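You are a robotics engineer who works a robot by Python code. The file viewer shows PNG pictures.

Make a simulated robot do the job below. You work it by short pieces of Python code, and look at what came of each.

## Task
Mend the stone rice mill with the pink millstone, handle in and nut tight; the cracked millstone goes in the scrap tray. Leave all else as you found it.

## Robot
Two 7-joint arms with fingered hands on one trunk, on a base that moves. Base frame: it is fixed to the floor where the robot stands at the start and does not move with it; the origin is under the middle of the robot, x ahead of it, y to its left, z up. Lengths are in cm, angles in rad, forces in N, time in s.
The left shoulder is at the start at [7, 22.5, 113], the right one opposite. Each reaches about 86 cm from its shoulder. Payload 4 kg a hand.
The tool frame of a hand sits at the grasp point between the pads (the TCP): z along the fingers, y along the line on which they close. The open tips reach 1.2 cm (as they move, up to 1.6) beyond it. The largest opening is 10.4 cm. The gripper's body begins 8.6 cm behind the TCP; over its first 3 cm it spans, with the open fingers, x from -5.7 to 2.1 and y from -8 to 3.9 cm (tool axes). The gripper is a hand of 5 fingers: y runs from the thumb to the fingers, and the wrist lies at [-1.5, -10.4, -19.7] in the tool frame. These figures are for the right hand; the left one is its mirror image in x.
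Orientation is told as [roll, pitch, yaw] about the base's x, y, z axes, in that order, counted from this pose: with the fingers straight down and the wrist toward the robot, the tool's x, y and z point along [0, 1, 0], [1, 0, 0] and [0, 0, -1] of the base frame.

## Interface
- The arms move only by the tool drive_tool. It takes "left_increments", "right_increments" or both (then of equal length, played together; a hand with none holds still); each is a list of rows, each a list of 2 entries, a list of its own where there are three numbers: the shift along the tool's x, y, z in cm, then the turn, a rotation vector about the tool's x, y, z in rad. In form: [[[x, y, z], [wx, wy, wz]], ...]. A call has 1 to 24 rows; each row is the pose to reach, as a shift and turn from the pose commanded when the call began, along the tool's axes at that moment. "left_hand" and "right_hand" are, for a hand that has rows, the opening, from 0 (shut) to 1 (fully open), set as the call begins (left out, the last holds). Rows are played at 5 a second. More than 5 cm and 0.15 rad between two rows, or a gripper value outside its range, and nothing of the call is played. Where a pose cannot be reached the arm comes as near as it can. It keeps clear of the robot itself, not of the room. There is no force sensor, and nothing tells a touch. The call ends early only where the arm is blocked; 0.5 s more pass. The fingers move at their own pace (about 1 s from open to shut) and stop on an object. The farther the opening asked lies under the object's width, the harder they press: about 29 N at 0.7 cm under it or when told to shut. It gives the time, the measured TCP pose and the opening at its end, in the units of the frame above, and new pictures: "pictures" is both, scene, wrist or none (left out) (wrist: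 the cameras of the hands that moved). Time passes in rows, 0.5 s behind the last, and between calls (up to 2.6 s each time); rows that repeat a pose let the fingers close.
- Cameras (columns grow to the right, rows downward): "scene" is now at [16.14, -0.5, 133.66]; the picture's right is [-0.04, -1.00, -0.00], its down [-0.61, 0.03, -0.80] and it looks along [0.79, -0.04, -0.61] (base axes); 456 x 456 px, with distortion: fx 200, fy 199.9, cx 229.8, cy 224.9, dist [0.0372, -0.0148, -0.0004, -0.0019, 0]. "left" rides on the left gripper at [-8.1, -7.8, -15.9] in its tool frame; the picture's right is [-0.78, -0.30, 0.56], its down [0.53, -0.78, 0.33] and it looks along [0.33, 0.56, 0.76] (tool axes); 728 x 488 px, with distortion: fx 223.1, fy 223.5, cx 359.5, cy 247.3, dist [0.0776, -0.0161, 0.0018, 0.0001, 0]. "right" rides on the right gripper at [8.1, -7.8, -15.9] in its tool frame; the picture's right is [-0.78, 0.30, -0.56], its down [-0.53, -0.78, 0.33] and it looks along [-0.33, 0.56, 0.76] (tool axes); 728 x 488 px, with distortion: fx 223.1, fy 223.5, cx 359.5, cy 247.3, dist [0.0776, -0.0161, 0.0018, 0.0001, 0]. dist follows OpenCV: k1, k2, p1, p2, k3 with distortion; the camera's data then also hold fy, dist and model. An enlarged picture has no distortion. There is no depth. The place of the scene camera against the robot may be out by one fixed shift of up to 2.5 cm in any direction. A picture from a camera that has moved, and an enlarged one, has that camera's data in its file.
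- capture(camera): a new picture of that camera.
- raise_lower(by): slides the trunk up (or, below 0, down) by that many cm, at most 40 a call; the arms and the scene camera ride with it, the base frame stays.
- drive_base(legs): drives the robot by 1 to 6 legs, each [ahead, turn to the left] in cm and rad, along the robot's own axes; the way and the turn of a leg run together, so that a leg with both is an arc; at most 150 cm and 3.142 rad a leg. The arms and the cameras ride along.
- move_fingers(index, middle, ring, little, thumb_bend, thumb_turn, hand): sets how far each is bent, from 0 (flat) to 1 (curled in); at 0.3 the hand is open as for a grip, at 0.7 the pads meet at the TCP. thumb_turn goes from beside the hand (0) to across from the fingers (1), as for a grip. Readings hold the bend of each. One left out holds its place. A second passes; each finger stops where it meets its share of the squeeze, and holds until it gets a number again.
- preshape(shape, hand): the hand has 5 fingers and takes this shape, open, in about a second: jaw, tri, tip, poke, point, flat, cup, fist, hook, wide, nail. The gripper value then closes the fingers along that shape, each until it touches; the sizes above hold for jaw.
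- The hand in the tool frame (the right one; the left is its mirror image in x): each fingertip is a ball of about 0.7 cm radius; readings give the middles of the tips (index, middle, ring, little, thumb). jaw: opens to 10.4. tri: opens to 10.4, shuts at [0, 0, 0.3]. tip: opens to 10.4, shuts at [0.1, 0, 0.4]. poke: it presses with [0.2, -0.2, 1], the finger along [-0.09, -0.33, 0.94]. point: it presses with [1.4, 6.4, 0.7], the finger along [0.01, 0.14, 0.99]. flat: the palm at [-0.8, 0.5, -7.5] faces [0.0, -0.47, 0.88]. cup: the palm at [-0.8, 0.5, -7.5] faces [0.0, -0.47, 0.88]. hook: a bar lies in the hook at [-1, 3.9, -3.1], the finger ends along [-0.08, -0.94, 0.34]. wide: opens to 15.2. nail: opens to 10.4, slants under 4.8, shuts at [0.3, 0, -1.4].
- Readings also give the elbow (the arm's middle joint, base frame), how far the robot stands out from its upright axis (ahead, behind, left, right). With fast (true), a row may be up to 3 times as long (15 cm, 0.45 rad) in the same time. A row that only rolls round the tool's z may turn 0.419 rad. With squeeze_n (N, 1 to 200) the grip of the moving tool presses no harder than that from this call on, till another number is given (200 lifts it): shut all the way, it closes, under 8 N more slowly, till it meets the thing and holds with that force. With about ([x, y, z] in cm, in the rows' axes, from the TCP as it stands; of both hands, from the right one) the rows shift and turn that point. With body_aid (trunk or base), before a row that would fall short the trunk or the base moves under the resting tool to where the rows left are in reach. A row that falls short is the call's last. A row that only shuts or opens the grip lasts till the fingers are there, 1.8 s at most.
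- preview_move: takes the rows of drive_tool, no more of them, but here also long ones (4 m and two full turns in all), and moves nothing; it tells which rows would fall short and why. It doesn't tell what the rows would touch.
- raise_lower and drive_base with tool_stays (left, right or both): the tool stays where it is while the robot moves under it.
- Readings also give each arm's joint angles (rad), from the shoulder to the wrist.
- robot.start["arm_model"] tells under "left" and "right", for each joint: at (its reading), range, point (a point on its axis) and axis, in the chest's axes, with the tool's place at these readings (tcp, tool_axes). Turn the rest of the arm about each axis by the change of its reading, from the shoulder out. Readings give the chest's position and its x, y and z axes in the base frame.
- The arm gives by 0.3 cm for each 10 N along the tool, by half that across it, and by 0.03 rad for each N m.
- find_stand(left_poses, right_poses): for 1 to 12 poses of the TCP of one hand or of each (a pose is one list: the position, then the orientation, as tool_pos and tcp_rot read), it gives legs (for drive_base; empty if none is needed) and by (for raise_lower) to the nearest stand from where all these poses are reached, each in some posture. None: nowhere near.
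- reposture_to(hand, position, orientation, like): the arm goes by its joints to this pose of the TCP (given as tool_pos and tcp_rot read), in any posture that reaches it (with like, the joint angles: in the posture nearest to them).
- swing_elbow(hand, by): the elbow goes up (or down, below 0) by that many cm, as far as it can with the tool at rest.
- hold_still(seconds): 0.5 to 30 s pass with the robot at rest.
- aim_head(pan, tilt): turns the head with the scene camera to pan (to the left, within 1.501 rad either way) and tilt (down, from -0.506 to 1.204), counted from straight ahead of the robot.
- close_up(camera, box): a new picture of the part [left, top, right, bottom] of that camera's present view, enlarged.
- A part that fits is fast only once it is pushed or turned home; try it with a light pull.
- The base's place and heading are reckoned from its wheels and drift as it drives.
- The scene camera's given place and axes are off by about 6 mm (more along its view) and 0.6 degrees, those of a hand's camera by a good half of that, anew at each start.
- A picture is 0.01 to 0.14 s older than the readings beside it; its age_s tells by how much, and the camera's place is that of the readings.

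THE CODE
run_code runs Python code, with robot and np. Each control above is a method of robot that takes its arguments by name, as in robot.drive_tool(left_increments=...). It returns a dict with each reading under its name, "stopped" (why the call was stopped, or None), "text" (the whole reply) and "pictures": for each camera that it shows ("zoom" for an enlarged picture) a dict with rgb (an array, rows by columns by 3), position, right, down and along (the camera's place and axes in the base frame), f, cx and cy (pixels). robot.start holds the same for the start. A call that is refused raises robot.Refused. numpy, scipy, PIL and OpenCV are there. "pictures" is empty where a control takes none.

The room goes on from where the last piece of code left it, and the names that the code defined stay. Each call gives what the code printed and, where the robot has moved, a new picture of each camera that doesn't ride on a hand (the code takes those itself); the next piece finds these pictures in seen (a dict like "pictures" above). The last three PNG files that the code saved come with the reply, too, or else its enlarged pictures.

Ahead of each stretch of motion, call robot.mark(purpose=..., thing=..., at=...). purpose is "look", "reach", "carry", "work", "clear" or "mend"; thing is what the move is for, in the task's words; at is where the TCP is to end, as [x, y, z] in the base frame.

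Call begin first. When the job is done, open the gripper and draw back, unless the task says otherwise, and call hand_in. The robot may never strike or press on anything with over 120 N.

Request:
begin()

```text
The code runs in /workdir/runs/start0.
clock: 0.0
left_tool_pos: [58.34, 16.27, 99.91]
left_tcp_rot: [0.001, 0.0, 0.001]
left_grip_width: 10.38
left_shape: jaw
left_bend: [0.3, 0.3, 0.3, 0.3, 0.3, 0.97]
left_fingertips: [[-0.57, 5.76, 0.31], [1.1, 5.82, 0.45], [2.76, 5.99, -0.09], [4.34, 5.75, -1.83], [-0.04, -5.91, 0.15]]
left_joint angles: [0.913, 0.241, -0.36, 1.857, 0.347, -2.007, 0.452]
left_elbow: [33.67, 29.82, 94.87]
right_tool_pos: [50.82, -29.25, 99.07]
right_tcp_rot: [0.001, 0.0, -0.002]
right_grip_width: 10.4
right_shape: jaw
right_bend: [0.3, 0.3, 0.3, 0.3, 0.3, 0.97]
right_fingertips: [[0.62, 5.76, 0.26], [-1.14, 5.88, 0.37], [-2.82, 5.85, 0.03], [-4.37, 5.67, -1.95], [-0.06, -5.86, 0.2]]
right_joint angles: [0.702, 0.668, -0.141, 2.117, 0.735, -1.96, 0.466]
right_elbow: [25.25, -42.66, 94.39]
trunk travel left (down, up): [-62.5, 31.5]
robot x, y, heading: [0.1, -0.29, -0.004]
stands out: [65.8, 27.0, 36.3, 50.5]
chest position: [-0.07, -0.04, 113.07]
chest axes: [[1.0, 0.0, -0.0002], [0.0, 1.0, 0.0001], [0.0002, -0.0001, 1.0]]
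head pan, tilt: [-0.044, 0.651]
at 0 s; pictures: scene
```

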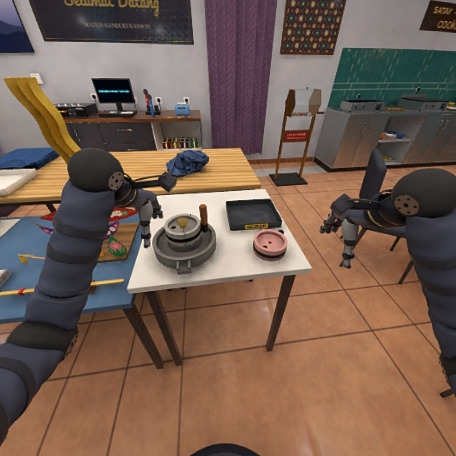

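```python
print(robot.start.keys())
print(robot.start['arm_model'])
r=robot.close_up(camera='scene',box=[135,175,310,300])
from PIL import Image
def sv(r,name):
    for k,p in r['pictures'].items():
        Image.fromarray(p['rgb']).save(f'{name}_{k}.png'); print(k,{a:b for a,b in p.items() if a!='rgb'},p['rgb'].shape)
sv(r,'z0')
r1=robot.close_up(camera='scene',box=[148,195,224,280]); sv(r1,'z1')
r2=robot.close_up(camera='scene',box=[220,190,296,266]); sv(r2,'z2')
```

```text
dict_keys(['stopped', 'text', 'clock', 'left_tool_pos', 'left_tcp_rot', 'left_grip_width', 'left_shape', 'left_bend', 'left_fingertips', 'left_joint angles', 'left_elbow', 'right_tool_pos', 'right_tcp_rot', 'right_grip_width', 'right_shape', 'right_bend', 'right_fingertips', 'right_joint angles', 'right_elbow', 'trunk travel left (down, up)', 'robot x, y, heading', 'stands out', 'chest position', 'chest axes', 'head pan, tilt', 'pictures', 'arm_model'])
{'left': {'at': [0.91211, 0.24103, -0.36006, 1.8572, 0.34715, -2.00783, 0.45187], 'range': [[-1.15192, 2.96706], [-0.40143, 2.56563], [-2.56563, 2.56563], [0.03491, 2.51327], [-2.86234, 2.86234], [-2.00713, 2.00713], [-3.00197, 3.00197]], 'point': [[6.98, 15.51, 0.01], [6.98, 22.51, 0.01], [14.58, 24.87, -5.88], [33.6, 29.7, -18.23], [39.37, 26.04, -10.76], [47.72, 17.7, 6.71], [51.03, 17.7, 2.32]], 'axis': [[0.0, -1.0, 0.0001], [0.6119, 0.0001, 0.7909], [-0.7681, -0.2387, 0.5942], [-0.0389, -0.9088, -0.4153], [-0.3961, 0.3956, -0.8286], [-0.3487, -0.8996, -0.2628], [-0.6019, 0.0, 0.7985]], 'slides': [False, False, False, False, False, False, False], 'tcp': [58.17, 16.2, -13.01], 'tool_axes': [[0.0, 1.0, -0.0001], [1.0, 0.0, 0.0002], [0.0002, -0.0001, -1.0]]}, 'right': {'at': [0.7018, 0.66794, -0.14102, 2.11691, 0.73478, -1.96088, 0.4667], 'range':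 [[-1.15192, 2.96706], [-0.40143, 2.56563], [-2.56563, 2.56563], [0.03491, 2.51327], [-2.86234, 2.86234], [-2.00713, 2.00713], [-3.00197, 3.00197]], 'point': [[6.98, -15.49, 0.01], [6.98, -22.49, 0.01], [12.0, -28.62, -5.93], [25.33, -42.71, -18.63], [31.32, -39.53, -11.11], [40.4, -30.76, 5.77], [43.71, -30.76, 1.38]], 'axis': [[0.0, -1.0, 0.0001], [-0.7636, 0.0, -0.6457], [0.507, -0.6194, -0.5995], [-0.2885, -0.7773, 0.5591], [0.4307, 0.4161, 0.8008], [0.3593, -0.8931, 0.2708], [0.6019, 0.0, -0.7986]], 'slides': [False, False, False, False, False, False, False], 'tcp': [50.84, -29.26, -13.96], 'tool_axes': [[0.0, 1.0, 0.0], [1.0, 0.0, 0.0001], [0.0001, 0.0, -1.0]]}}
zoom {'position': array([ 16.14,  -0.5 , 133.66]), 'right': array([-4.41e-02, -9.99e-01, -1.00e-04]), 'down': array([-0.6058,  0.0268, -0.7952]), 'along': array([ 0.7944, -0.035 , -0.6064]), 'f': 524.7, 'cx': 246.1, 'cy': 195.1, 'age_s': 0.041} (456, 456, 3)
zoom {'position': array([ 16.14,  -0.5 , 133.66]), 'right': array([-4.41e-02, -9.99e-01, -1.00e-04]), 'down': array([-0.6058,  0.0268, -0.7952]), 'along': array([ 0.7944, -0.035 , -0.6064]), 'f': 1074.0, 'cx': 461.0, 'cy': 160.5, 'age_s': 0.041} (456, 456, 3)
zoom {'position': array([ 16.14,  -0.5 , 133.66]), 'right': array([-4.41e-02, -9.99e-01, -1.00e-04]), 'down': array([-0.6058,  0.0268, -0.7952]), 'along': array([ 0.7944, -0.035 , -0.6064]), 'f': 1200.5, 'cx': 59.1, 'cy': 209.3, 'age_s': 0.041} (456, 456, 3)
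at 0 s; pictures: z0_zoom.png, z1_zoom.png, z2_zoom.png
```

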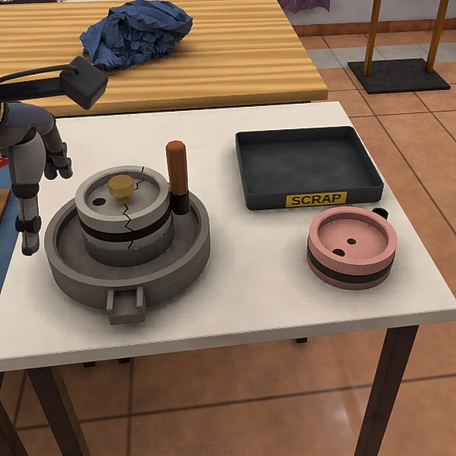

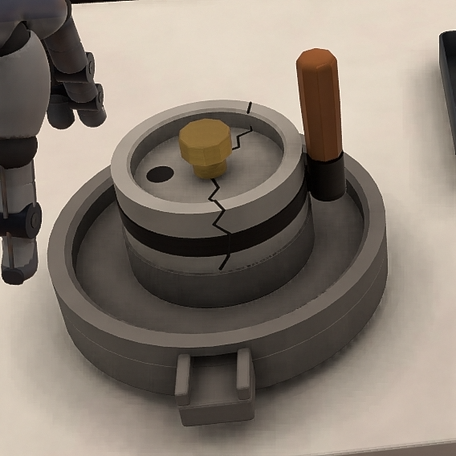

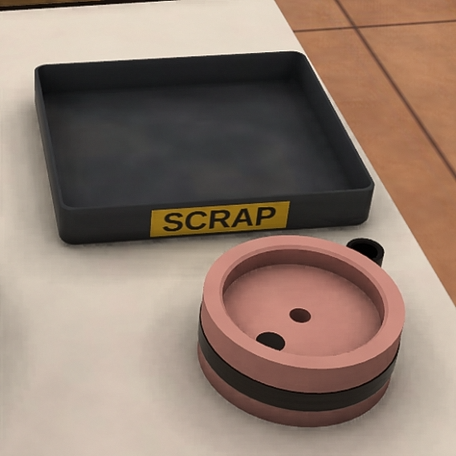

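```python
P={}
for c in ['left','right','scene']:
    r=robot.capture(camera=c); sv(r,'c0'); P[c]=r['pictures'][c]
print(r['text'])
```

```text
left {'position': array([ 50.39,   8.02, 115.75]), 'right': array([-0.2966, -0.776 , -0.5566]), 'down': array([-0.7766,  0.5352, -0.3322]), 'along': array([ 0.5557,  0.3338, -0.7614]), 'f': 223.1, 'cx': 359.5, 'cy': 247.3, 'fy': 223.5, 'dist': array([ 0.0776, -0.0161,  0.0018,  0.0001,  0.    ]), 'model': 'radial', 'age_s': 0.027} (488, 728, 3)
right {'position': array([ 43.15, -21.24, 114.83]), 'right': array([ 0.2985, -0.7756,  0.5562]), 'down': array([-0.7759, -0.5366, -0.3317]), 'along': array([ 0.5557, -0.3326, -0.7619]), 'f': 223.1, 'cx': 359.5, 'cy': 247.3, 'fy': 223.5, 'dist': array([ 0.0776, -0.0161,  0.0018,  0.0001,  0.    ]), 'model': 'radial', 'age_s': 0.014} (488, 728, 3)
scene {'position': array([ 16.14,  -0.5 , 133.66]), 'right': array([-4.41e-02, -9.99e-01, -1.00e-04]), 'down': array([-0.6058,  0.0268, -0.7952]), 'along': array([ 0.7944, -0.035 , -0.6064]), 'f': 200.0, 'cx': 229.8, 'cy': 224.9, 'fy': 199.9, 'dist': array([ 0.0372, -0.0148, -0.0004, -0.0019,  0.    ]), 'model': 'radial', 'age_s': 0.041} (456, 456, 3)
taken
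at 0 s; pictures: c0_left.png, c0_right.png, c0_scene.png
```

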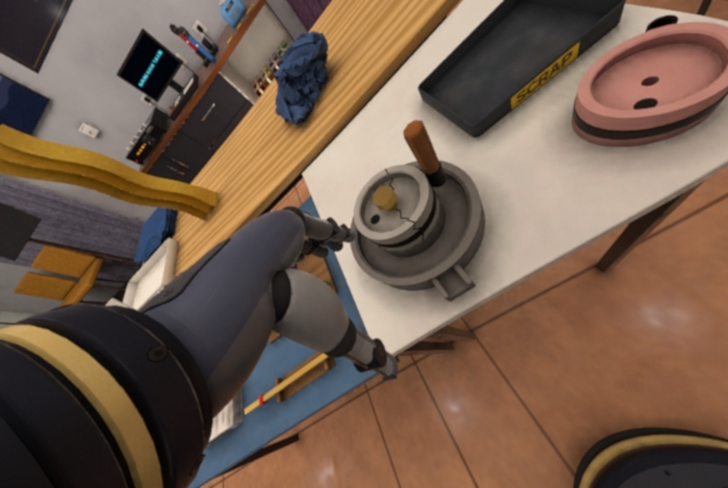

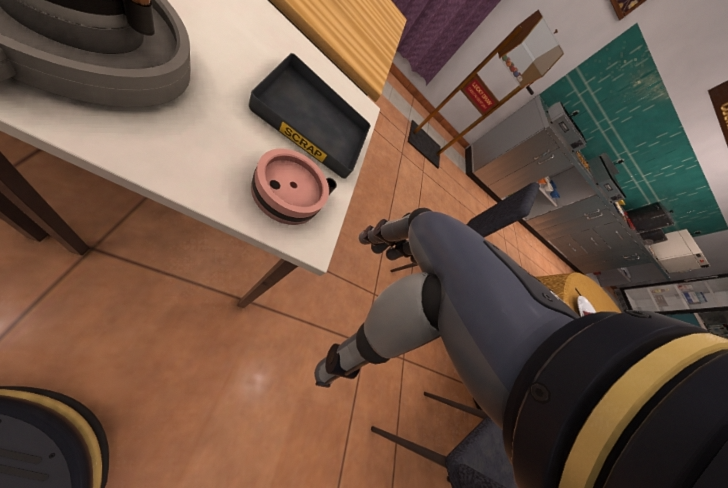

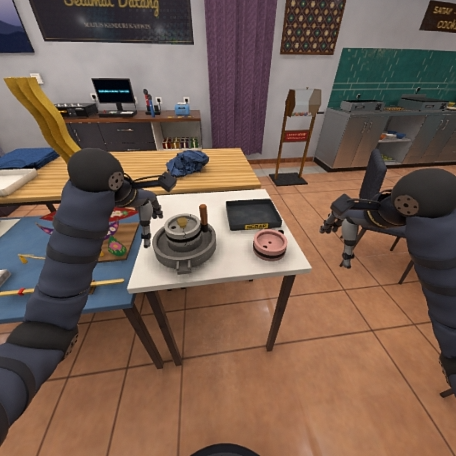

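```python
Z={}
def cu(cam,box,name):
    r=robot.close_up(camera=cam,box=box); p=r['pictures']['zoom']; Z[name]=p
    Image.fromarray(p['rgb']).save(name+'.png'); print(name,p['rgb'].shape,p['f'],p['cx'],p['cy']); return p
Z['s_mill']=r1['pictures']['zoom']; Z['s_pink']=r2['pictures']['zoom']
cu('left',[330,110,510,310],'l_mill')
cu('right',[235,130,355,240],'r_pink')
cu('left',[560,0,728,160],'l_pink')
```

```text
l_mill (485, 728, 3) 552.6 219.7 331.5
r_pink (485, 728, 3) 1003.3 647.8 517.7
l_pink (485, 728, 3) 718.5 -400.1 745.0
at 0 s; pictures: l_mill.png, r_pink.png, l_pink.png
```

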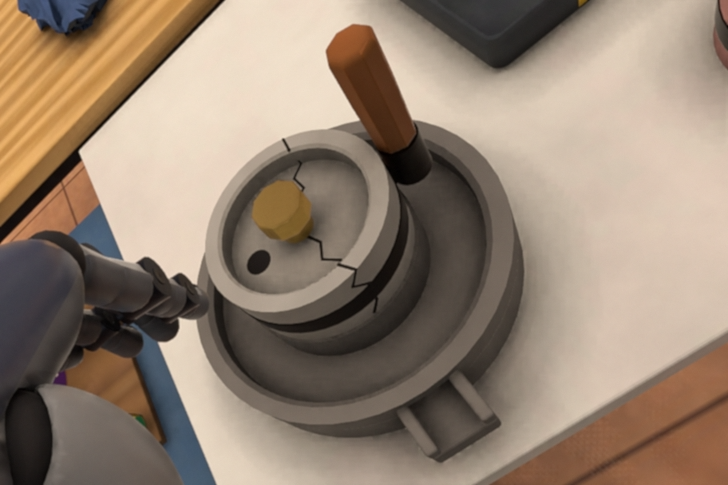

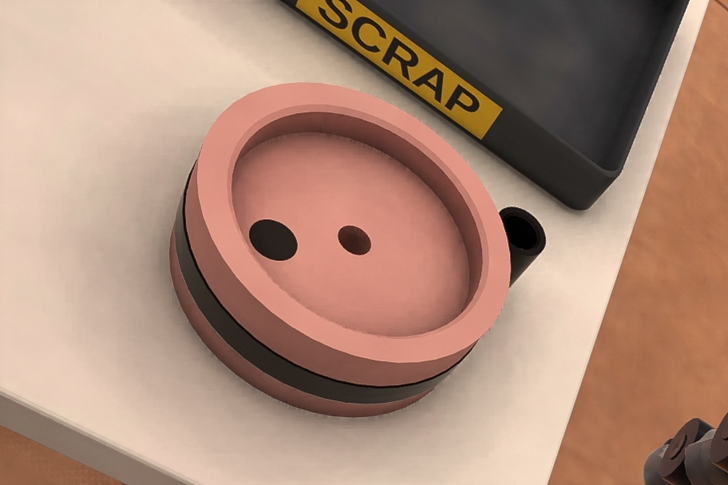

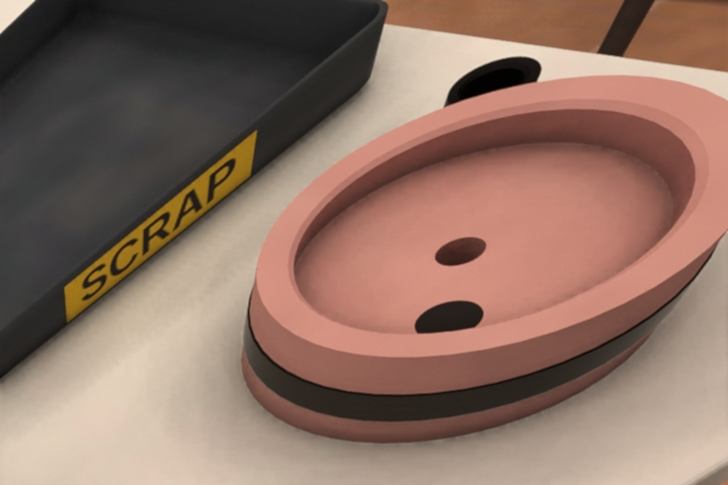

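```python
import cv2
from scipy.spatial.transform import Rotation as Rot
from scipy.optimize import least_squares
np.set_printoptions(precision=3,suppress=True,linewidth=150)
def ray(p,u,v):
    if 'dist' in p and p['dist'] is not None:
        K=np.array([[p['f'],0,p['cx']],[0,p.get('fy',p['f']),p['cy']],[0,0,1]])
        x,y=cv2.undistortPointsIter(np.array([[[u,v]]],float),K,np.array(p['dist']),None,None,(3,100,1e-10))[0,0]
    else: x,y=(u-p['cx'])/p['f'],(v-p['cy'])/p['f']
    d=x*np.array(p['right'])+y*np.array(p['down'])+np.array(p['along'])
    return np.array(p['position'],float),d/np.linalg.norm(d)
def proj(p,X):
    X=np.atleast_2d(X)-p['position']
    c=np.stack([X@p['right'],X@p['down'],X@p['along']],1)
    x,y=c[:,0]/c[:,2],c[:,1]/c[:,2]
    if 'dist' in p and p['dist'] is not None:
        k1,k2,p1,p2,k3=p['dist']; r2=x*x+y*y; f=1+k1*r2+k2*r2**2+k3*r2**3
        x,y=x*f+2*p1*x*y+p2*(r2+2*x*x),y*f+p1*(r2+2*y*y)+2*p2*x*y
    return np.stack([p['cx']+p['f']*x,p['cy']+p.get('fy',p['f'])*y],1)
def tri(*obs):
    A=np.zeros((3,3));b=np.zeros(3);R=[]
    for p,u,v in obs:
        o,d=ray(p,u,v);M=np.eye(3)-np.outer(d,d);A+=M;b+=M@o;R.append((o,M))
    X=np.linalg.solve(A,b)
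    return X,np.array([np.linalg.norm(M@(X-o)) for o,M in R])
def onz(p,u,v,z):
    o,d=ray(p,u,v);return o+d*(z-o[2])/d[2]
print('pink hole LR',tri((Z['l_pink'],460.5,251),(Z['r_pink'],354,240)))
print('pink hole SR',tri((Z['s_pink'],300,315.5),(Z['r_pink'],354,240)))
print('pink hole SL',tri((Z['s_pink'],300,315.5),(Z['l_pink'],460.5,251)))
print('pink feed LR',tri((Z['l_pink'],449,318),(Z['r_pink'],273,240)))
print('pink sock LR',tri((Z['l_pink'],494,82),(Z['r_pink'],521,229)))
print('pink sock SR',tri((Z['s_pink'],365,249),(Z['r_pink'],521,229)))
print('nut top SL',tri((Z['s_mill'],205,134),(Z['l_mill'],279,205)))
print('handle top SL',tri((Z['s_mill'],317,55),(Z['l_mill'],349,41)))
print('feed SL',tri((Z['s_mill'],159.5,174.5),(Z['l_mill'],259,262)))
print('tab FR SR',tri((P['scene'],311.5,268),(P['right'],327,272)))
print('tab FL SL',tri((P['scene'],127.5,288),(P['left'],388,356)))
print('tab BL SL',tri((P['scene'],150,195),(Z['l_mill'],80,152)))
```

```text
pink hole LR (array([ 71.194, -19.55 ,  81.145]), array([0.332, 0.332]))
pink hole SR (array([ 72.33 , -19.019,  80.57 ]), array([0.94, 0.94]))
pink hole SL (array([ 69.932, -17.618,  83.882]), array([0.036, 0.036]))
pink feed LR (array([ 68.834, -17.237,  81.21 ]), array([0.365, 0.365]))
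pink sock LR (array([ 76.637, -24.89 ,  81.947]), array([0.289, 0.289]))
pink sock SR (array([ 78.429, -24.641,  80.94 ]), array([0.904, 0.904]))
nut top SL (array([67.959, 11.755, 96.801]), array([0.538, 0.538]))
handle top SL (array([ 68.263,   5.396, 101.535]), array([0.1, 0.1]))
feed SL (array([69.657, 15.215, 92.442]), array([0.72, 0.72]))
tab FR SR (array([ 61.075, -31.868,  79.008]), array([0.912, 0.912]))
tab FL SL (array([55.833, 28.059, 79.142]), array([1.663, 1.663]))
tab BL SL (array([ 72.877,  19.504, 102.798]), array([2.299, 2.299]))
at 0 s; pictures: none, as the robot has not moved
```

```python
cu('right',[240,45,380,185],'r_tray')
cu('left',[410,0,630,145],'l_tray')
cu('right',[0,0,200,130],'r_mill')
```

```text
r_tray (485, 728, 3) 817.6 540.4 708.2
l_tray (485, 728, 3) 789.3 -164.1 822.5
r_mill (485, 728, 3) 874.1 1308.5 906.0
at 0 s; pictures: r_tray.png, l_tray.png, r_mill.png
```

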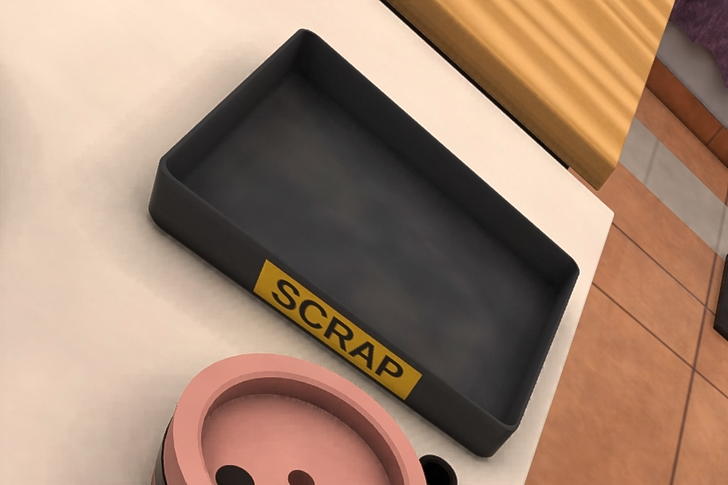

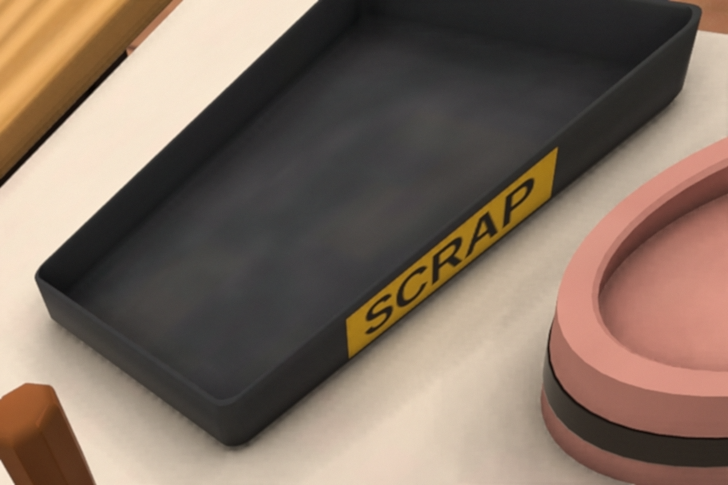

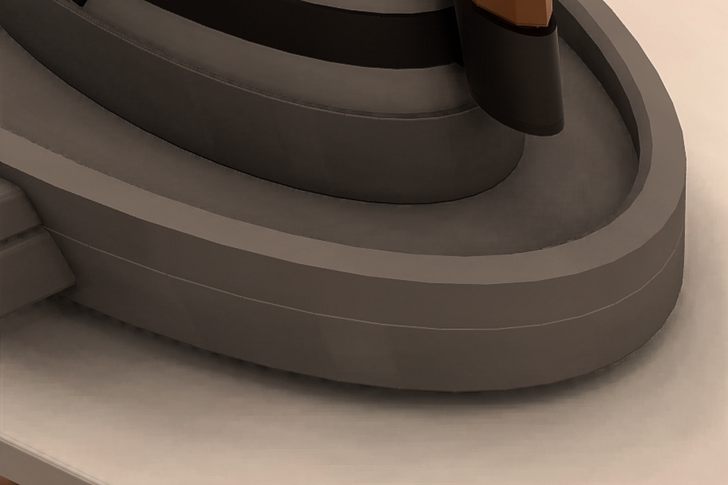

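```python
cu('scene',[115,180,191,256],'s_lh')
cu('scene',[305,195,381,271],'s_rh')
cu('scene',[120,255,200,300],'s_edge')
```

```text
s_lh (456, 456, 3) 1203.2 684.6 269.0
s_rh (456, 456, 3) 1205.8 -448.4 179.2
s_edge (456, 456, 3) 1157.6 627.1 -74.4
at 0 s; pictures: s_lh.png, s_rh.png, s_edge.png
```

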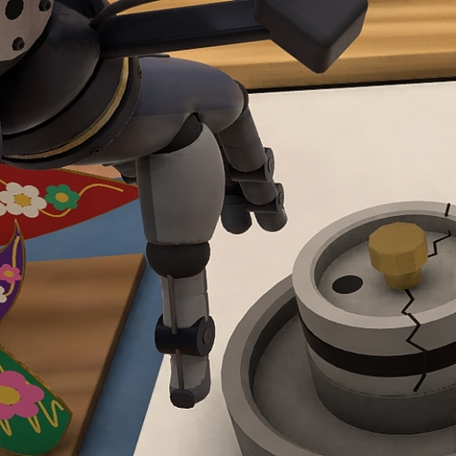

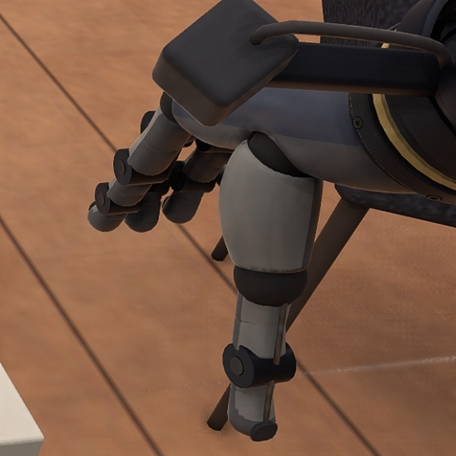

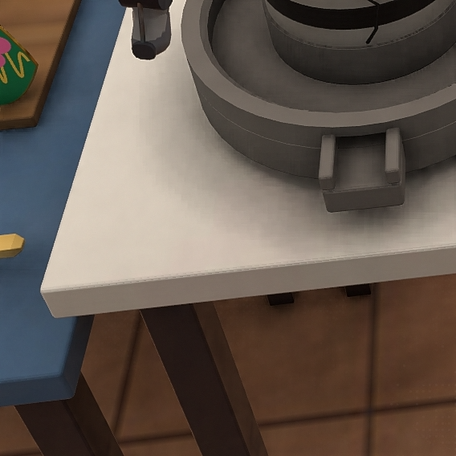

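```python
R0=np.array([[0,1,0],[1,0,0],[0,0,-1.]]).T
def Rof(rpy): return Rot.from_euler('xyz',rpy).as_matrix()@R0
S=robot.start
def tips(st,h): return np.array(st[h+'_tool_pos'])+np.array(st[h+'_fingertips'])@Rof(st[h+'_tcp_rot']).T
obs={
'phole':[('s_pink',300,315.5),('l_pink',460.5,251),('r_pink',354,240)],
'psock':[('s_pink',365,249),('r_pink',521,229)],
'lTL':[('s_pink',150.5,210),('l_tray',346,320),('r_tray',267,260)],
'lBL':[('s_pink',150,236.5),('l_tray',349,359),('r_tray',254,291)],
'lTR':[('s_pink',290,201),('l_tray',558,147),('r_tray',421,373)],
'lBR':[('s_pink',287,228),('l_tray',551,197),('r_tray',405,400)],
'nut':[('s_mill',205,134),('l_mill',279,205)],
'htop':[('s_mill',317,55),('l_mill',349,41)],
'feed':[('s_mill',159.5,174.5),('l_mill',259,262)],
'crackb':[('s_mill',249.5,102),('l_mill',283,139)],
'crackf':[('s_mill',220,269),('l_mill',374,313)],
'tFL':[('s_edge',42,291),('LEFT',388,356)],
}
del obs['tFL']
Z['LEFT']=P['left'];Z['RIGHT']=P['right']
tl,tr=tips(S,'left'),tips(S,'right')
known=[('s_lh',270,215,tl[0]),('s_lh',237,218,tl[1]),('s_lh',190,388,tl[4]),('s_rh',105,215,tr[0]),('s_rh',143,214,tr[1]),('s_rh',179,206,tr[2]),('s_rh',250,414,tr[4])]
for n,u,v,X in known: print(n,u,v,proj(Z[n],X))
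def corr(p,c):
    q=dict(p);A=np.stack([p['right'],p['down'],p['along']],1)
    A2=A@Rot.from_rotvec(c[3:6]).as_matrix()
    q['position']=np.array(p['position'])+A@c[:3];q['right'],q['down'],q['along']=A2.T;return q
names=list(obs)
X0=np.array([tri(*[(Z[n],u,v) for n,u,v in obs[k]])[0] for k in names])
def res(x):
    C={'s':x[0:6],'l':x[6:12],'r':x[12:18]};Xs=x[18:].reshape(-1,3);e=[]
    for k,X in zip(names,Xs):
        for n,u,v in obs[k]: e+=list((proj(corr(Z[n],C[n[0].lower()]),X)[0]-[u,v])/1.5)
    for n,u,v,X in known: e+=list((proj(corr(Z[n],C['s']),X)[0]-[u,v])/5)
    e+=list(x[0:3]/1.5)+list(x[3:6]/0.008)
    for i in (6,12): e+=list(x[i:i+3]/0.3)+list(x[i+3:i+6]/0.005)
    return np.array(e)
sol=least_squares(res,np.r_[np.zeros(18),X0.ravel()])
print(sol.x[:18].reshape(3,6),sol.cost)
for k,X in zip(names,sol.x[18:].reshape(-1,3)): print(k,X)
CC={'s':sol.x[0:6],'l':sol.x[6:12],'r':sol.x[12:18]}
print(sol.fun)
```

```text
s_lh 270 215 [[306.158 237.254]]
s_lh 237 218 [[272.112 239.76 ]]
s_lh 190 388 [[233.293 402.658]]
s_rh 105 215 [[136.963 233.856]]
s_rh 143 214 [[173.392 232.994]]
s_rh 179 206 [[212.684 226.639]]
s_rh 250 414 [[288.54  431.999]]
[[ 1.542  0.582  0.393 -0.006  0.001 -0.002]
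 [ 0.069 -0.01  -0.13  -0.001  0.001  0.002]
 [ 0.347 -0.123 -0.005  0.001  0.003  0.004]] 5.4841427407086805
phole [ 71.311 -19.801  81.256]
psock [ 76.852 -25.19   81.99 ]
lTL [ 83.204 -11.646  80.757]
lBL [ 83.183 -11.638  78.361]
lTR [ 83.735 -21.588  80.892]
lBR [ 83.865 -21.716  78.332]
nut [72.933 12.037 91.701]
htop [73.89   4.475 96.865]
feed [73.152 15.565 88.288]
crackb [79.007 10.028 90.002]
crackf [67.168 11.235 85.099]
[ 0.123  0.137  0.061  0.151  0.125 -0.224 -0.072 -0.17  -0.035  0.117  0.792  0.199 -0.054  0.338  0.103 -0.49   0.002  0.128  0.035  0.05   0.105
 -0.13  -0.533 -0.148  0.007 -0.159 -0.011  0.387 -0.386 -0.308  0.044 -0.032 -0.002  0.34   0.062 -0.026 -0.031  0.051 -0.294  0.548 -0.077 -0.419
  0.181 -0.024 -0.131  0.128  0.204 -0.167 -0.059  0.225 -0.398  0.113  0.246 -0.313  0.115  0.427 -0.136  0.323  0.089 -1.332  0.115  0.018 -0.127
  0.067  0.569  0.393  0.215 -0.346  1.028  0.388  0.262 -0.733  0.082 -0.215  0.231 -0.034 -0.433 -0.162  0.214  0.399  1.156 -0.41  -0.016  0.149
  0.695  0.8  ]
at 0 s; pictures: none, as the robot has not moved
```

```python
ZC={n:corr(p,CC[n[0].lower()]) for n,p in Z.items()}
def fitcirc(views,x0,fixz=None,fixxy=None):
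    def full(x):
        x=x.copy()
        if fixz is not None: x[2]=fixz
        if fixxy is not None: x[:2]=fixxy
        return x
    def f(x):
        x=full(x);e=[]
        for p,pts in views:
            for u,v in pts:
                Q=onz(p,u,v,x[2]); e.append(np.hypot(Q[0]-x[0],Q[1]-x[1])-x[3])
        return e
    s=least_squares(f,np.array(x0,float));return full(s.x),np.abs(s.fun).max()
print('pink top outer',fitcirc([(ZC['r_pink'],[(300,82),(240,100),(205,143),(197,200),(225,262),(300,326),(400,361),(460,351),(497,315),(509,260),(490,195),(430,130),(360,92)]),(ZC['s_pink'],[(203,295),(230,252),(295,235),(370,258),(405,318),(375,357),(315,368),(240,347)]),(ZC['l_pink'],[(256,280),(290,205),(400,130),(560,83),(660,76),(380,356),(280,335),(560,322)])],[71,-20,83,6.5]))
print('pink top inner',fitcirc([(ZC['r_pink'],[(300,111),(250,133),(232,180),(250,240),(320,307),(410,337),(465,312),(482,265),(465,205),(400,141)]),(ZC['s_pink'],[(220,292),(250,257),(300,249),(360,269),(385,315),(360,346),(310,355),(245,332)])],[71,-20,83,5]))
print('pink bottom',fitcirc([(ZC['r_pink'],[(170,265),(190,318),(260,382),(350,416),(410,407)]),(ZC['s_pink'],[(198,358),(230,402),(305,426),(370,407)]),(ZC['l_pink'],[(243,375),(290,425),(380,442),(520,417)])],[71,-20,78,6.5]))
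print('old top outer',fitcirc([(ZC['s_mill'],[(111,165),(135,120),(205,99),(280,115),(305,155),(280,195),(210,213),(140,200)]),(ZC['l_mill'],[(206,240),(230,180),(290,137),(340,130),(385,160),(395,205),(365,270),(300,308),(260,311),(220,287)])],[73,12,90,6.5]))
print('basin top outer',fitcirc([(ZC['s_mill'],[(48,245),(60,198),(387,225),(365,180),(360,295),(290,337),(150,341),(80,305)]),(ZC['l_mill'],[(198,315),(215,365),(270,410),(340,422),(390,410),(480,330),(512,240),(495,180),(440,128)]),(ZC['r_mill'],[(687,170),(660,240),(560,279),(450,285),(300,266),(150,227),(640,60)])],[73,12,83,11.5]))
print('basin bottom',fitcirc([(ZC['s_mill'],[(60,320),(100,362),(160,386),(300,370),(360,330)]),(ZC['r_mill'],[(682,290),(620,362),(480,391),(320,378),(160,332)])],[73,12,78,11.5]))
print('bed bottom',fitcirc([(ZC['s_mill'],[(135,277),(170,299),(220,306),(280,289),(311,255)]),(ZC['r_mill'],[(520,165),(470,197),(400,204),(250,180),(100,105)]),(ZC['l_mill'],[(280,345),(330,354),(390,325),(425,280)])],[73,12,81,6.5]))
print('stone bottom',fitcirc([(ZC['s_mill'],[(130,240),(165,266),(220,273),(275,258),(305,226)]),(ZC['r_mill'],[(470,111),(420,118),(300,105),(150,58)])],[73,12,85,6.5]))
```

```text
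pink top outer (array([ 71.415, -19.814,  82.661,   6.214]), np.float64(0.2553367513028677))
pink top inner (array([ 71.295, -19.805,  82.655,   4.99 ]), np.float64(0.2680781961023495))
pink bottom (array([ 71.432, -19.826,  77.887,   6.32 ]), np.float64(0.17995277448625657))
old top outer (array([73.002, 12.018, 90.144,  6.291]), np.float64(0.5686835979695148))
basin top outer (array([73.352, 12.233, 83.427, 11.478]), np.float64(0.9853763269777325))
basin bottom (array([73.075, 11.914, 79.78 , 11.622]), np.float64(0.3178763946781995))
bed bottom (array([73.574, 12.363, 81.712,  6.474]), np.float64(0.3867973437773937))
stone bottom (array([72.776, 11.829, 85.137,  6.157]), np.float64(0.22923428717125915))
at 0 s; pictures: none, as the robot has not moved
```

```python
cu('left',[345,165,425,225],'l_nut')
cu('left',[380,112,480,200],'l_handle')
cu('scene',[168,200,214,240],'s_nut')
```

```text
l_nut (485, 728, 3) 1826.0 157.1 666.3
l_handle (485, 728, 3) 1263.1 -26.4 747.5
s_nut (456, 456, 3) 1994.4 612.9 276.6
at 0 s; pictures: l_nut.png, l_handle.png, s_nut.png
```

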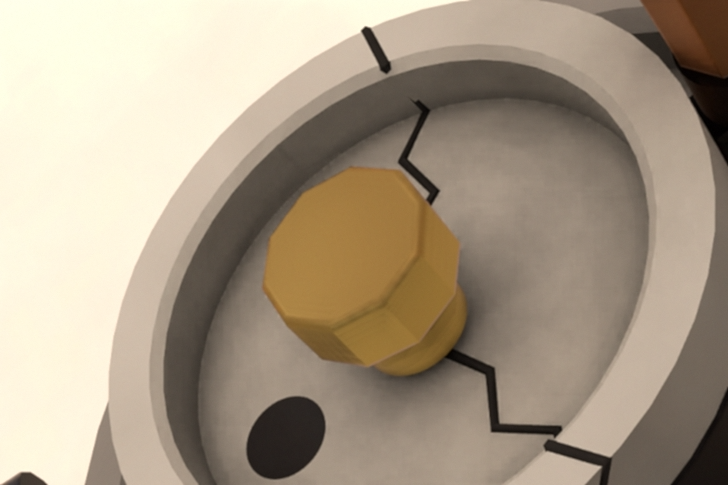

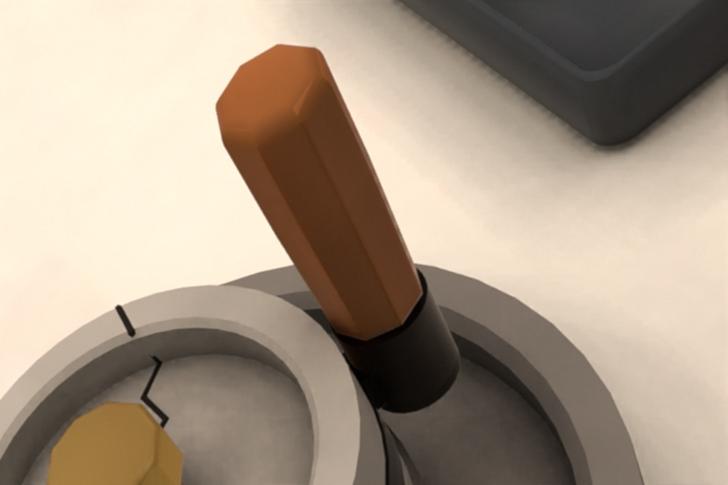

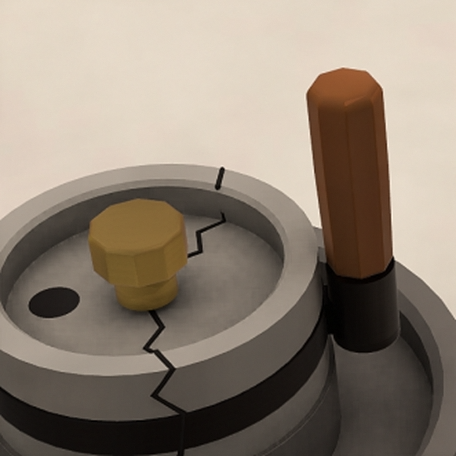

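```python
ZC={n:corr(p,CC[n[0].lower()]) for n,p in Z.items()}
p=ZC['l_nut']
V=np.array([onz(p,u,v,91.7) for u,v in [(305,192),(352,168),(400,170),(425,205),(420,255),(385,303),(332,327),(284,318),(263,285),(270,237)]])
c=V.mean(0);print(c)
for v in V: print(v,np.hypot(*(v-c)[:2]),np.degrees(np.arctan2(v[1]-c[1],v[0]-c[0])))
def zat(p,u,v,xy):
    o,d=ray(p,u,v);t=((np.array(xy)-o[:2])@d[:2])/(d[:2]@d[:2]);return o+t*d
print('head bottom',zat(p,366,366,V[6,:2]),zat(p,418,343,V[5,:2]),zat(p,456,290,V[4,:2]))
print(fitcirc([(p,[(375,367),(405,376),(440,361),(465,325),(463,295)]),(ZC['s_nut'],[(118,297),(130,308),(148,311),(168,305),(177,292)])],[73,12,88.5,1],fixxy=c[:2]))
p=ZC['l_handle']
V=np.array([onz(p,u,v,96.85) for u,v in [(243,65),(280,44),(318,48),(322,75),(298,118),(258,143),(222,138),(216,103)]])
c=V.mean(0);print(c)
for v in V: print(v,np.hypot(*(v-c)[:2]),np.degrees(np.arctan2(v[1]-c[1],v[0]-c[0])))
print('handle bottom', tri((p,362,341),(ZC['s_nut'],331,273)),tri((p,402,325),(ZC['s_nut'],360,279)))
print('socket bottom',fitcirc([(p,[(385,408),(405,412),(440,398),(458,370),(458,350)]),(ZC['s_nut'],[(336,343),(360,352),(385,349),(399,337)]),(ZC['r_mill'],[(480,107),(510,127),(545,135),(563,128)])],[74,4.5,86,1.3]))
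print('pink socket top',fitcirc([(ZC['r_pink'],[(501,211),(515,206),(535,216),(546,238),(540,253),(527,257)]),(ZC['s_pink'],[(346,245),(362,238),(378,243),(384,252)]),(ZC['l_pink'],[(447,97),(470,72),(515,57),(541,66)])],[77,-25,82,1.3]))
print('pink socket inner',fitcirc([(ZC['r_pink'],[(505,214),(515,211),(532,220),(540,238),(535,248)])],[77,-25,82,1.],fixz=82))
print('hole',fitcirc([(ZC['r_pink'],[(338,236),(350,225),(367,234),(371,247),(360,256),(344,250)])],[71,-20,82,1.],fixz=81.25))
for n,a,b,c_ in [('FL',(160,160),(220,405),(60,208)),('FR',(513,432),(701,7),(375,188)),('BL',(303,29),(35,276),(35,66))]:
    print(n,tri((ZC['r_tray'],*a),(ZC['l_tray'],*b),(ZC['s_pink'],*c_)))
print('BR',tri((ZC['r_tray'],579,268),(ZC['s_pink'],303,51)))
for u,v in [(311.5,268),(127.5,288),(264,189)]: print(onz(corr(P['scene'],CC['s']),u,v,77.9))
```

```text
[73.142 12.175 91.7  ]
[74.778 12.304 91.7  ] 1.6406863634492155 4.522108223391174
[74.527 11.354 91.7  ] 1.6096439937261529 -30.65817877507256
[73.759 10.646 91.7  ] 1.6489921240410097 -68.02266784747376
[72.727 10.585 91.7  ] 1.6429901286544646 -104.62682801141699
[71.866 11.087 91.7  ] 1.677261141041737 -139.56000953213015
[71.459 12.007 91.7  ] 1.6914984936240107 -174.30057521190923
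[71.741 13.016 91.7  ] 1.6340466399322038 149.0237127588568
[72.595 13.708 91.7  ] 1.6276163556681416 109.64040743134304
[73.556 13.781 91.7  ] 1.658178448989172 75.55637152007299
[74.414 13.262 91.7  ] 1.6726637925940946 40.51139249171361
head bottom [71.724 13.088 90.321] [71.446 12.072 90.32 ] [71.875 11.025 90.377]
(array([73.142, 12.175, 88.634,  1.038]), np.float64(0.09427742722400922))
[73.669  4.591 96.85 ]
[74.89   4.628 96.85 ] 1.221574755102667 1.7368184849864878
[74.628  3.837 96.85 ] 1.2200948305250654 -38.17973537357645
[73.739  3.375 96.85 ] 1.2179408091102883 -86.69262183027351
[73.01  3.66 96.85] 1.140400384606303 -125.30232072507778
[72.458  4.509 96.85 ] 1.214140101165028 -176.1363933786245
[72.641  5.372 96.85 ] 1.291255710409665 142.79362871400528
[73.488  5.842 96.85 ] 1.2643441366193937 98.25410933160833
[74.499  5.505 96.85 ] 1.234263007449983 47.74283030642568
handle bottom (array([72.982,  5.472, 89.468]), array([0.035, 0.035])) (array([72.855,  4.473, 89.235]), array([0.003, 0.003]))
socket bottom (array([73.889,  4.56 , 85.939,  1.19 ]), np.float64(0.09524291593232181))
pink socket top (array([ 76.837, -25.236,  81.888,   1.269]), np.float64(0.09316550835629833))
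pink socket inner (array([ 76.776, -25.209,  82.   ,   0.984]), np.float64(0.009280465146707773))
hole (array([ 71.29 , -19.833,  81.25 ,   0.704]), np.float64(0.02856605928803002))
FL (array([83.158, -5.168, 81.361]), array([0.074, 0.072, 0.136]))
FR (array([ 84.835, -28.046,  81.074]), array([0.078, 0.124, 0.048]))
BL (array([102.014,  -3.925,  81.466]), array([0.173, 0.085, 0.111]))
BR (array([103.521, -26.569,  81.504]), array([0.08, 0.08]))
[ 61.347 -32.833  77.9  ]
[55.942 28.495 77.9  ]
[120.874 -26.781  77.9  ]
at 0 s; pictures: none, as the robot has not moved
```

```python
AM=robot.start['arm_model']
def fk(h,q,full=False):
    m=AM[h];T=np.eye(4);pts=[];axs=[]
    for i in range(7):
        a=np.array(m['axis'][i]);a=a/np.linalg.norm(a);p=np.array(m['point'][i])
        pts.append(T[:3,:3]@p+T[:3,3]);axs.append(T[:3,:3]@a)
        R=Rot.from_rotvec(a*(q[i]-m['at'][i])).as_matrix();Ti=np.eye(4);Ti[:3,:3]=R;Ti[:3,3]=p-R@p;T=T@Ti
    pos=T[:3,:3]@np.array(m['tcp'])+T[:3,3];R=T[:3,:3]@np.array(m['tool_axes']).T
    return (pos,R,np.array(pts),np.array(axs)) if full else (pos,R)
def ik(h,pos,R,q0,it=60):
    lo,hi=np.array(AM[h]['range']).T;lo=lo+0.03;hi=hi-0.03;q=np.clip(np.array(q0,float),lo,hi)
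    for _ in range(it):
        p,Rc,pts,axs=fk(h,q,True)
        e=np.r_[pos-p,20*Rot.from_matrix(R@Rc.T).as_rotvec()]
        if np.linalg.norm(e)<0.03: break
        J=np.vstack([np.cross(axs,p-pts).T,20*axs.T]);w=np.ones(7)
        for _ in range(3):
            Jw=J*w;dq=w*(Jw.T@np.linalg.solve(Jw@Jw.T+1.0*np.eye(6),e))
            bad=((q<=lo+1e-6)&(dq<0))|((q>=hi-1e-6)&(dq>0))
            if not bad.any():break
            w[bad]=0
        dq*=min(1,0.3/(np.abs(dq).max()+1e-9));q=np.clip(q+dq,lo,hi)
    return q,np.linalg.norm(e)
def yawrange(h,pos):
    y0=0.4 if h=='right' else -0.4
    q0,e=ik(h,pos,Rof([0,0,y0]),AM[h]['at'],200)
    if e>0.1: return None
    out=[]
    for s in (-1,1):
        q=q0;y=y0
        while abs(y)<4:
            q2,e=ik(h,pos,Rof([0,0,y+s*0.15]),q,25)
            if e>0.1:break
            q=q2;y+=s*0.15
        out.append(round(y,2))
    return out
import time;t=time.time()
for dz in (-10,-17,-25,-32):
  for x in (42,50,58):
    print(dz,x,[ (y,yawrange('left',np.array([x,y,dz]))) for y in (-10,5,15,25)])
print(time.time()-t)
```

```text
-10 42 [(-10, [-3.7, 1.55]), (5, [-4.15, 2.15]), (15, [-4.15, 2.15]), (25, [-3.85, 2.15])]
-10 50 [(-10, [-2.95, 1.25]), (5, [-3.85, 2.15]), (15, [-3.7, 2.3]), (25, [-3.55, 2.3])]
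-10 58 [(-10, [-2.2, 0.95]), (5, [-2.65, 2.0]), (15, [-2.65, 2.3]), (25, [-2.5, 2.45])]
-17 42 [(-10, [-4.15, 1.4]), (5, [-4.15, 2.0]), (15, [-4.15, 1.85]), (25, [-4.0, 1.85])]
-17 50 [(-10, [-3.1, 1.4]), (5, [-4.0, 2.15]), (15, [-3.85, 2.15]), (25, [-3.7, 2.15])]
-17 58 [(-10, [-2.2, 0.35]), (5, [-2.8, 2.3]), (15, [-3.25, 2.45]), (25, [-3.25, 2.6])]
-25 42 [(-10, [-4.15, 1.4]), (5, [-4.15, 1.25]), (15, [-4.15, 1.25]), (25, [-4.15, 1.55])]
-25 50 [(-10, [-3.1, 0.2]), (5, [-4.0, 0.5]), (15, [-4.0, 0.95]), (25, [-3.7, 1.85])]
-25 58 [(-10, [-2.2, 0.95]), (5, [-2.95, 0.8]), (15, [-3.4, 1.1]), (25, [-3.25, 1.7])]
-32 42 [(-10, [-4.15, 0.35]), (5, [-4.15, 0.8]), (15, [-4.15, 1.1]), (25, [-4.15, 1.55])]
-32 50 [(-10, [-2.95, 0.5]), (5, [-4.0, 0.95]), (15, [-4.0, 1.25]), (25, [-3.7, 1.7])]
-32 58 [(-10, [-2.05, 0.95]), (5, [-2.65, 1.1]), (15, [-3.4, 1.4]), (25, [-3.25, 2.0])]
7.484716892242432
at 0 s; pictures: none, as the robot has not moved
```

```python
def rel(b,X):
    R=Rot.from_euler('z',b[2]).as_matrix();return R.T@(np.array(X,float)-[b[0],b[1],113.07])
for b in [(22,0,0),(22,2,0.2),(24,2.2,0.2),(24,3.5,0.3)]:
    print(b)
    for n,h,X in [('nut','right',(73.1,12.1,91.3)),('nut up','right',(73.1,12.1,97)),('tray','right',(93,-16,80)),('tray up','right',(93,-16,90)),('pink','right',(71.3,-19.8,80)),('handle','left',(73.8,4.5,94.5)),('handle up','left',(73.8,4.5,101))]:
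        yr=yawrange(h,rel(b,X));print('  ',n,rel(b,X),None if yr is None else np.array(yr)+b[2])
sc=corr(P['scene'],CC['s'])
for z in (15,25,35): print(onz(sc,228,443,z))
```

```text
(22, 0, 0)
   nut [ 51.1   12.1  -21.77] [-1.1  2.8]
   nut up [ 51.1   12.1  -16.07] [-1.1  2.8]
   tray [ 71.   -16.   -33.07] [-1.25  1.3 ]
   tray up [ 71.   -16.   -23.07] [-1.4  1.3]
   pink [ 49.3  -19.8  -33.07] [-1.4   3.85]
   handle [ 51.8    4.5  -18.57] [-3.85  2.15]
   handle up [ 51.8    4.5  -12.07] [-3.7   2.15]
(22, 2, 0.2)
   nut [ 52.088  -0.253 -21.77 ] [-1.95  4.05]
   nut up [ 52.088  -0.253 -16.07 ] [-1.95  3.9 ]
   tray [ 66.009 -31.747 -33.07 ] [-1.8   1.65]
   tray up [ 66.009 -31.747 -23.07 ] [-1.95  1.8 ]
   pink [ 43.986 -31.16  -33.07 ] [-1.65  4.05]
   handle [ 51.264  -7.841 -18.57 ] [-2.9   1.75]
   handle up [ 51.264  -7.841 -12.07 ] [-2.75  1.75]
(24, 2.2, 0.2)
   nut [ 50.088  -0.052 -21.77 ] [-1.8  4.2]
   nut up [ 50.088  -0.052 -16.07 ] [-1.95  4.05]
   tray [ 64.009 -31.545 -33.07 ] [-2.1  1.8]
   tray up [ 64.009 -31.545 -23.07 ] [-2.25  1.95]
   pink [ 41.986 -30.959 -33.07 ] [-1.65  4.05]
   handle [ 49.264  -7.64  -18.57 ] [-3.35  2.05]
   handle up [ 49.264  -7.64  -12.07 ] [-3.05  1.75]
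(24, 3.5, 0.3)
   nut [ 49.448  -6.294 -21.77 ] [-1.7  4.3]
   nut up [ 49.448  -6.294 -16.07 ] [-1.85  4.3 ]
   tray [ 60.156 -39.02  -33.07 ] [-2.3   2.05]
   tray up [ 60.156 -39.02  -23.07 ] [-2.45  2.2 ]
   pink [ 38.302 -36.237 -33.07 ] [-1.85  4.15]
   handle [ 47.871 -13.762 -18.57 ] [-2.65  1.25]
   handle up [ 47.871 -13.762 -12.07 ] [-2.65  1.25]
[27.313 -2.187 15.   ]
[26.357 -2.175 25.   ]
[25.401 -2.162 35.   ]
at 0 s; pictures: none, as the robot has not moved
```

```python
robot.mark(purpose='reach',thing='handle',at=[76,27,100])
st=robot.drive_base(legs=[[22,0.2]])
print(st['text'])
```

```text
clock: 2.0
left_tool_pos: [75.17, 29.83, 99.72]
left_tcp_rot: [0.001, 0.001, 0.204]
left_grip_width: 10.38
left_shape: jaw
left_bend: [0.3, 0.3, 0.3, 0.3, 0.3, 0.97]
left_fingertips: [[-0.57, 5.76, 0.31], [1.1, 5.82, 0.45], [2.76, 5.99, -0.09], [4.34, 5.75, -1.83], [-0.04, -5.91, 0.15]]
left_joint angles: [0.911, 0.241, -0.36, 1.857, 0.347, -2.007, 0.452]
left_elbow: [48.18, 37.87, 94.82]
right_tool_pos: [77.11, -16.25, 99.03]
right_tcp_rot: [-0.001, 0.001, 0.205]
right_grip_width: 10.37
right_shape: jaw
right_bend: [0.3, 0.3, 0.3, 0.3, 0.3, 0.97]
right_fingertips: [[0.62, 5.76, 0.26], [-1.14, 5.88, 0.37], [-2.82, 5.85, 0.03], [-4.37, 5.67, -1.95], [-0.06, -5.86, 0.2]]
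right_joint angles: [0.702, 0.668, -0.14, 2.117, 0.735, -1.96, 0.466]
right_elbow: [54.99, -34.5, 94.42]
trunk travel left (down, up): [-62.5, 31.5]
robot x, y, heading: [21.23, 2.05, 0.204]
stands out: [65.9, 27.0, 36.4, 50.5]
chest position: [21.42, 2.14, 112.95]
chest axes: [[0.9791, 0.2035, -0.0013], [-0.2035, 0.9791, -0.0004], [0.0012, 0.0006, 1.0]]
head pan, tilt: [-0.044, 0.651]
at 2 s; pictures: scene
```

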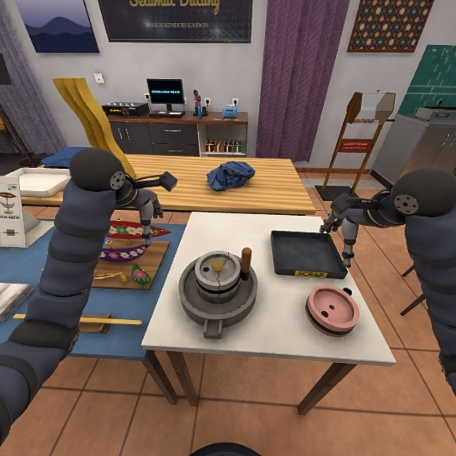

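```python
for c in ['left','right']:
    r=robot.capture(camera=c); sv(r,'c1'); P[c+'1']=r['pictures'][c]
cu('scene',[176,240,264,328],'s1_mill')
```

```text
left {'position': array([ 69.17,  20.23, 115.69]), 'right': array([-0.133, -0.821, -0.555]), 'down': array([-0.871,  0.365, -0.33 ]), 'along': array([ 0.474,  0.439, -0.763]), 'f': 223.1, 'cx': 359.5, 'cy': 247.3, 'fy': 223.5, 'dist': array([ 0.078, -0.016,  0.002,  0.   ,  0.   ]), 'model': 'radial', 'age_s': 0.04} (488, 728, 3)
right {'position': array([ 68.11,  -9.92, 114.8 ]), 'right': array([ 0.45 , -0.698,  0.556]), 'down': array([-0.651, -0.683, -0.33 ]), 'along': array([ 0.611, -0.214, -0.762]), 'f': 223.1, 'cx': 359.5, 'cy': 247.3, 'fy': 223.5, 'dist': array([ 0.078, -0.016,  0.002,  0.   ,  0.   ]), 'model': 'radial', 'age_s': 0.027} (488, 728, 3)
s1_mill (456, 456, 3) 1038.6 278.2 -76.8
at 2 s; pictures: c1_left.png, c1_right.png, s1_mill.png
```

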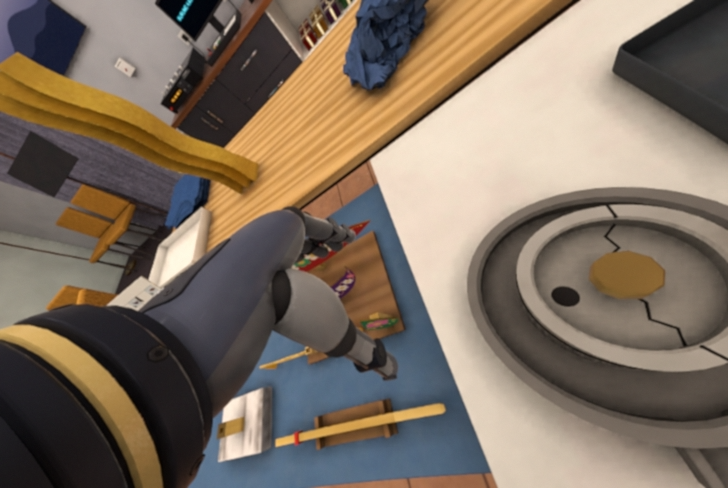

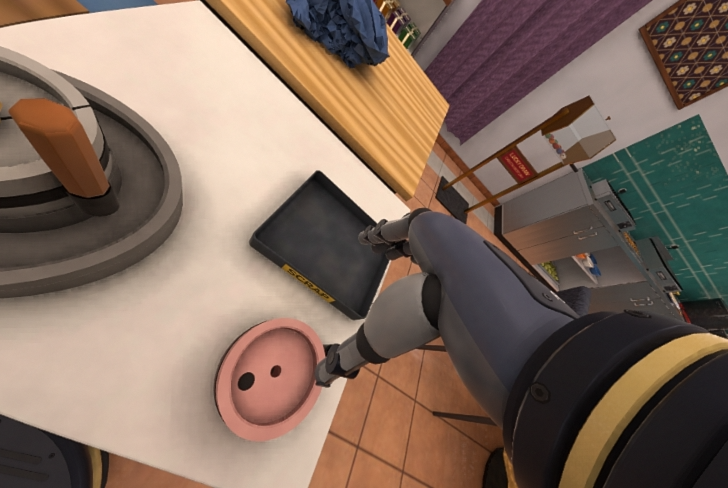

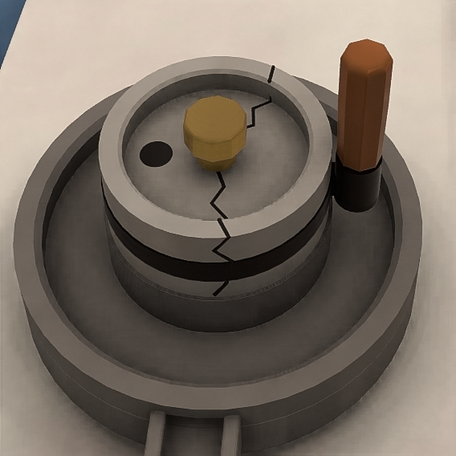

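```python
cu('left',[530,200,720,350],'l1_nut')
cu('right',[0,80,160,230],'r1_handle')
cu('right',[200,250,380,445],'r1_pink')
```

```text
l1_nut (485, 728, 3) 757.1 -460.7 154.8
r1_handle (485, 728, 3) 771.6 1211.2 542.6
r1_pink (485, 728, 3) 585.0 539.3 -6.6
at 2 s; pictures: l1_nut.png, r1_handle.png, r1_pink.png
```

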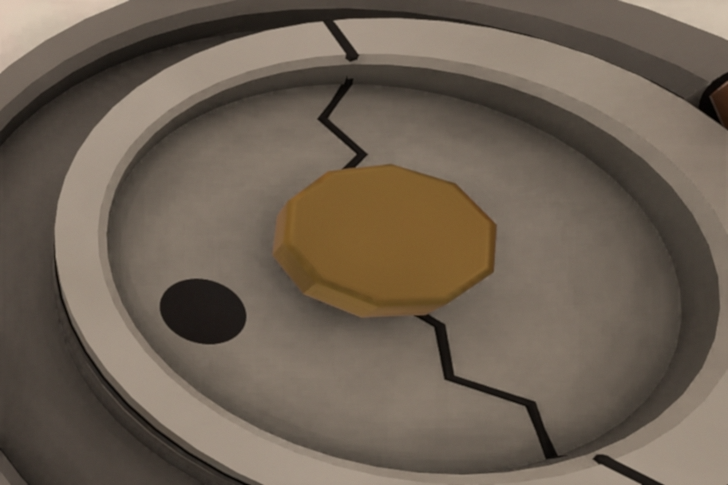

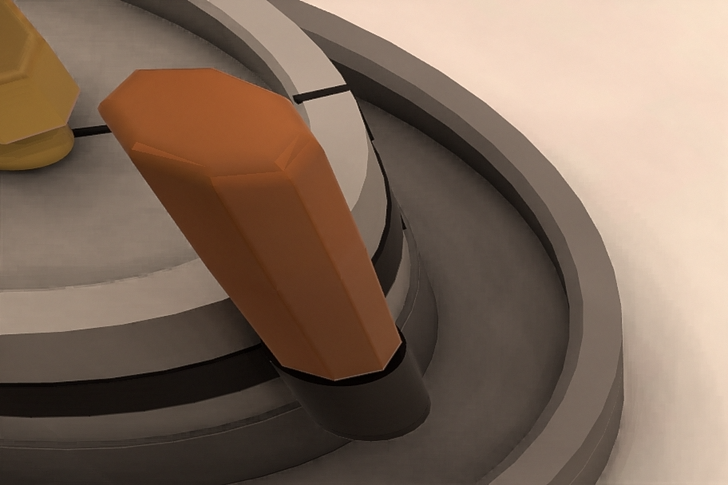

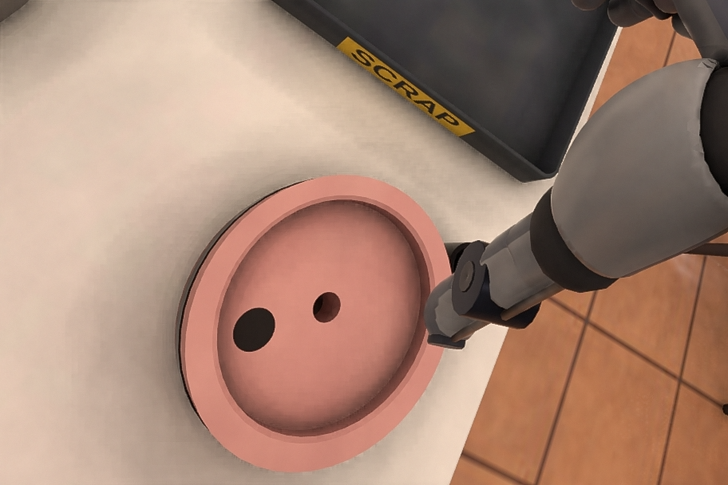

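```python
cu('scene',[288,262,368,342],'s1_pink')
```

```text
s1_pink (456, 456, 3) 1151.6 -331.6 -211.4
at 2 s; pictures: s1_pink.png
```

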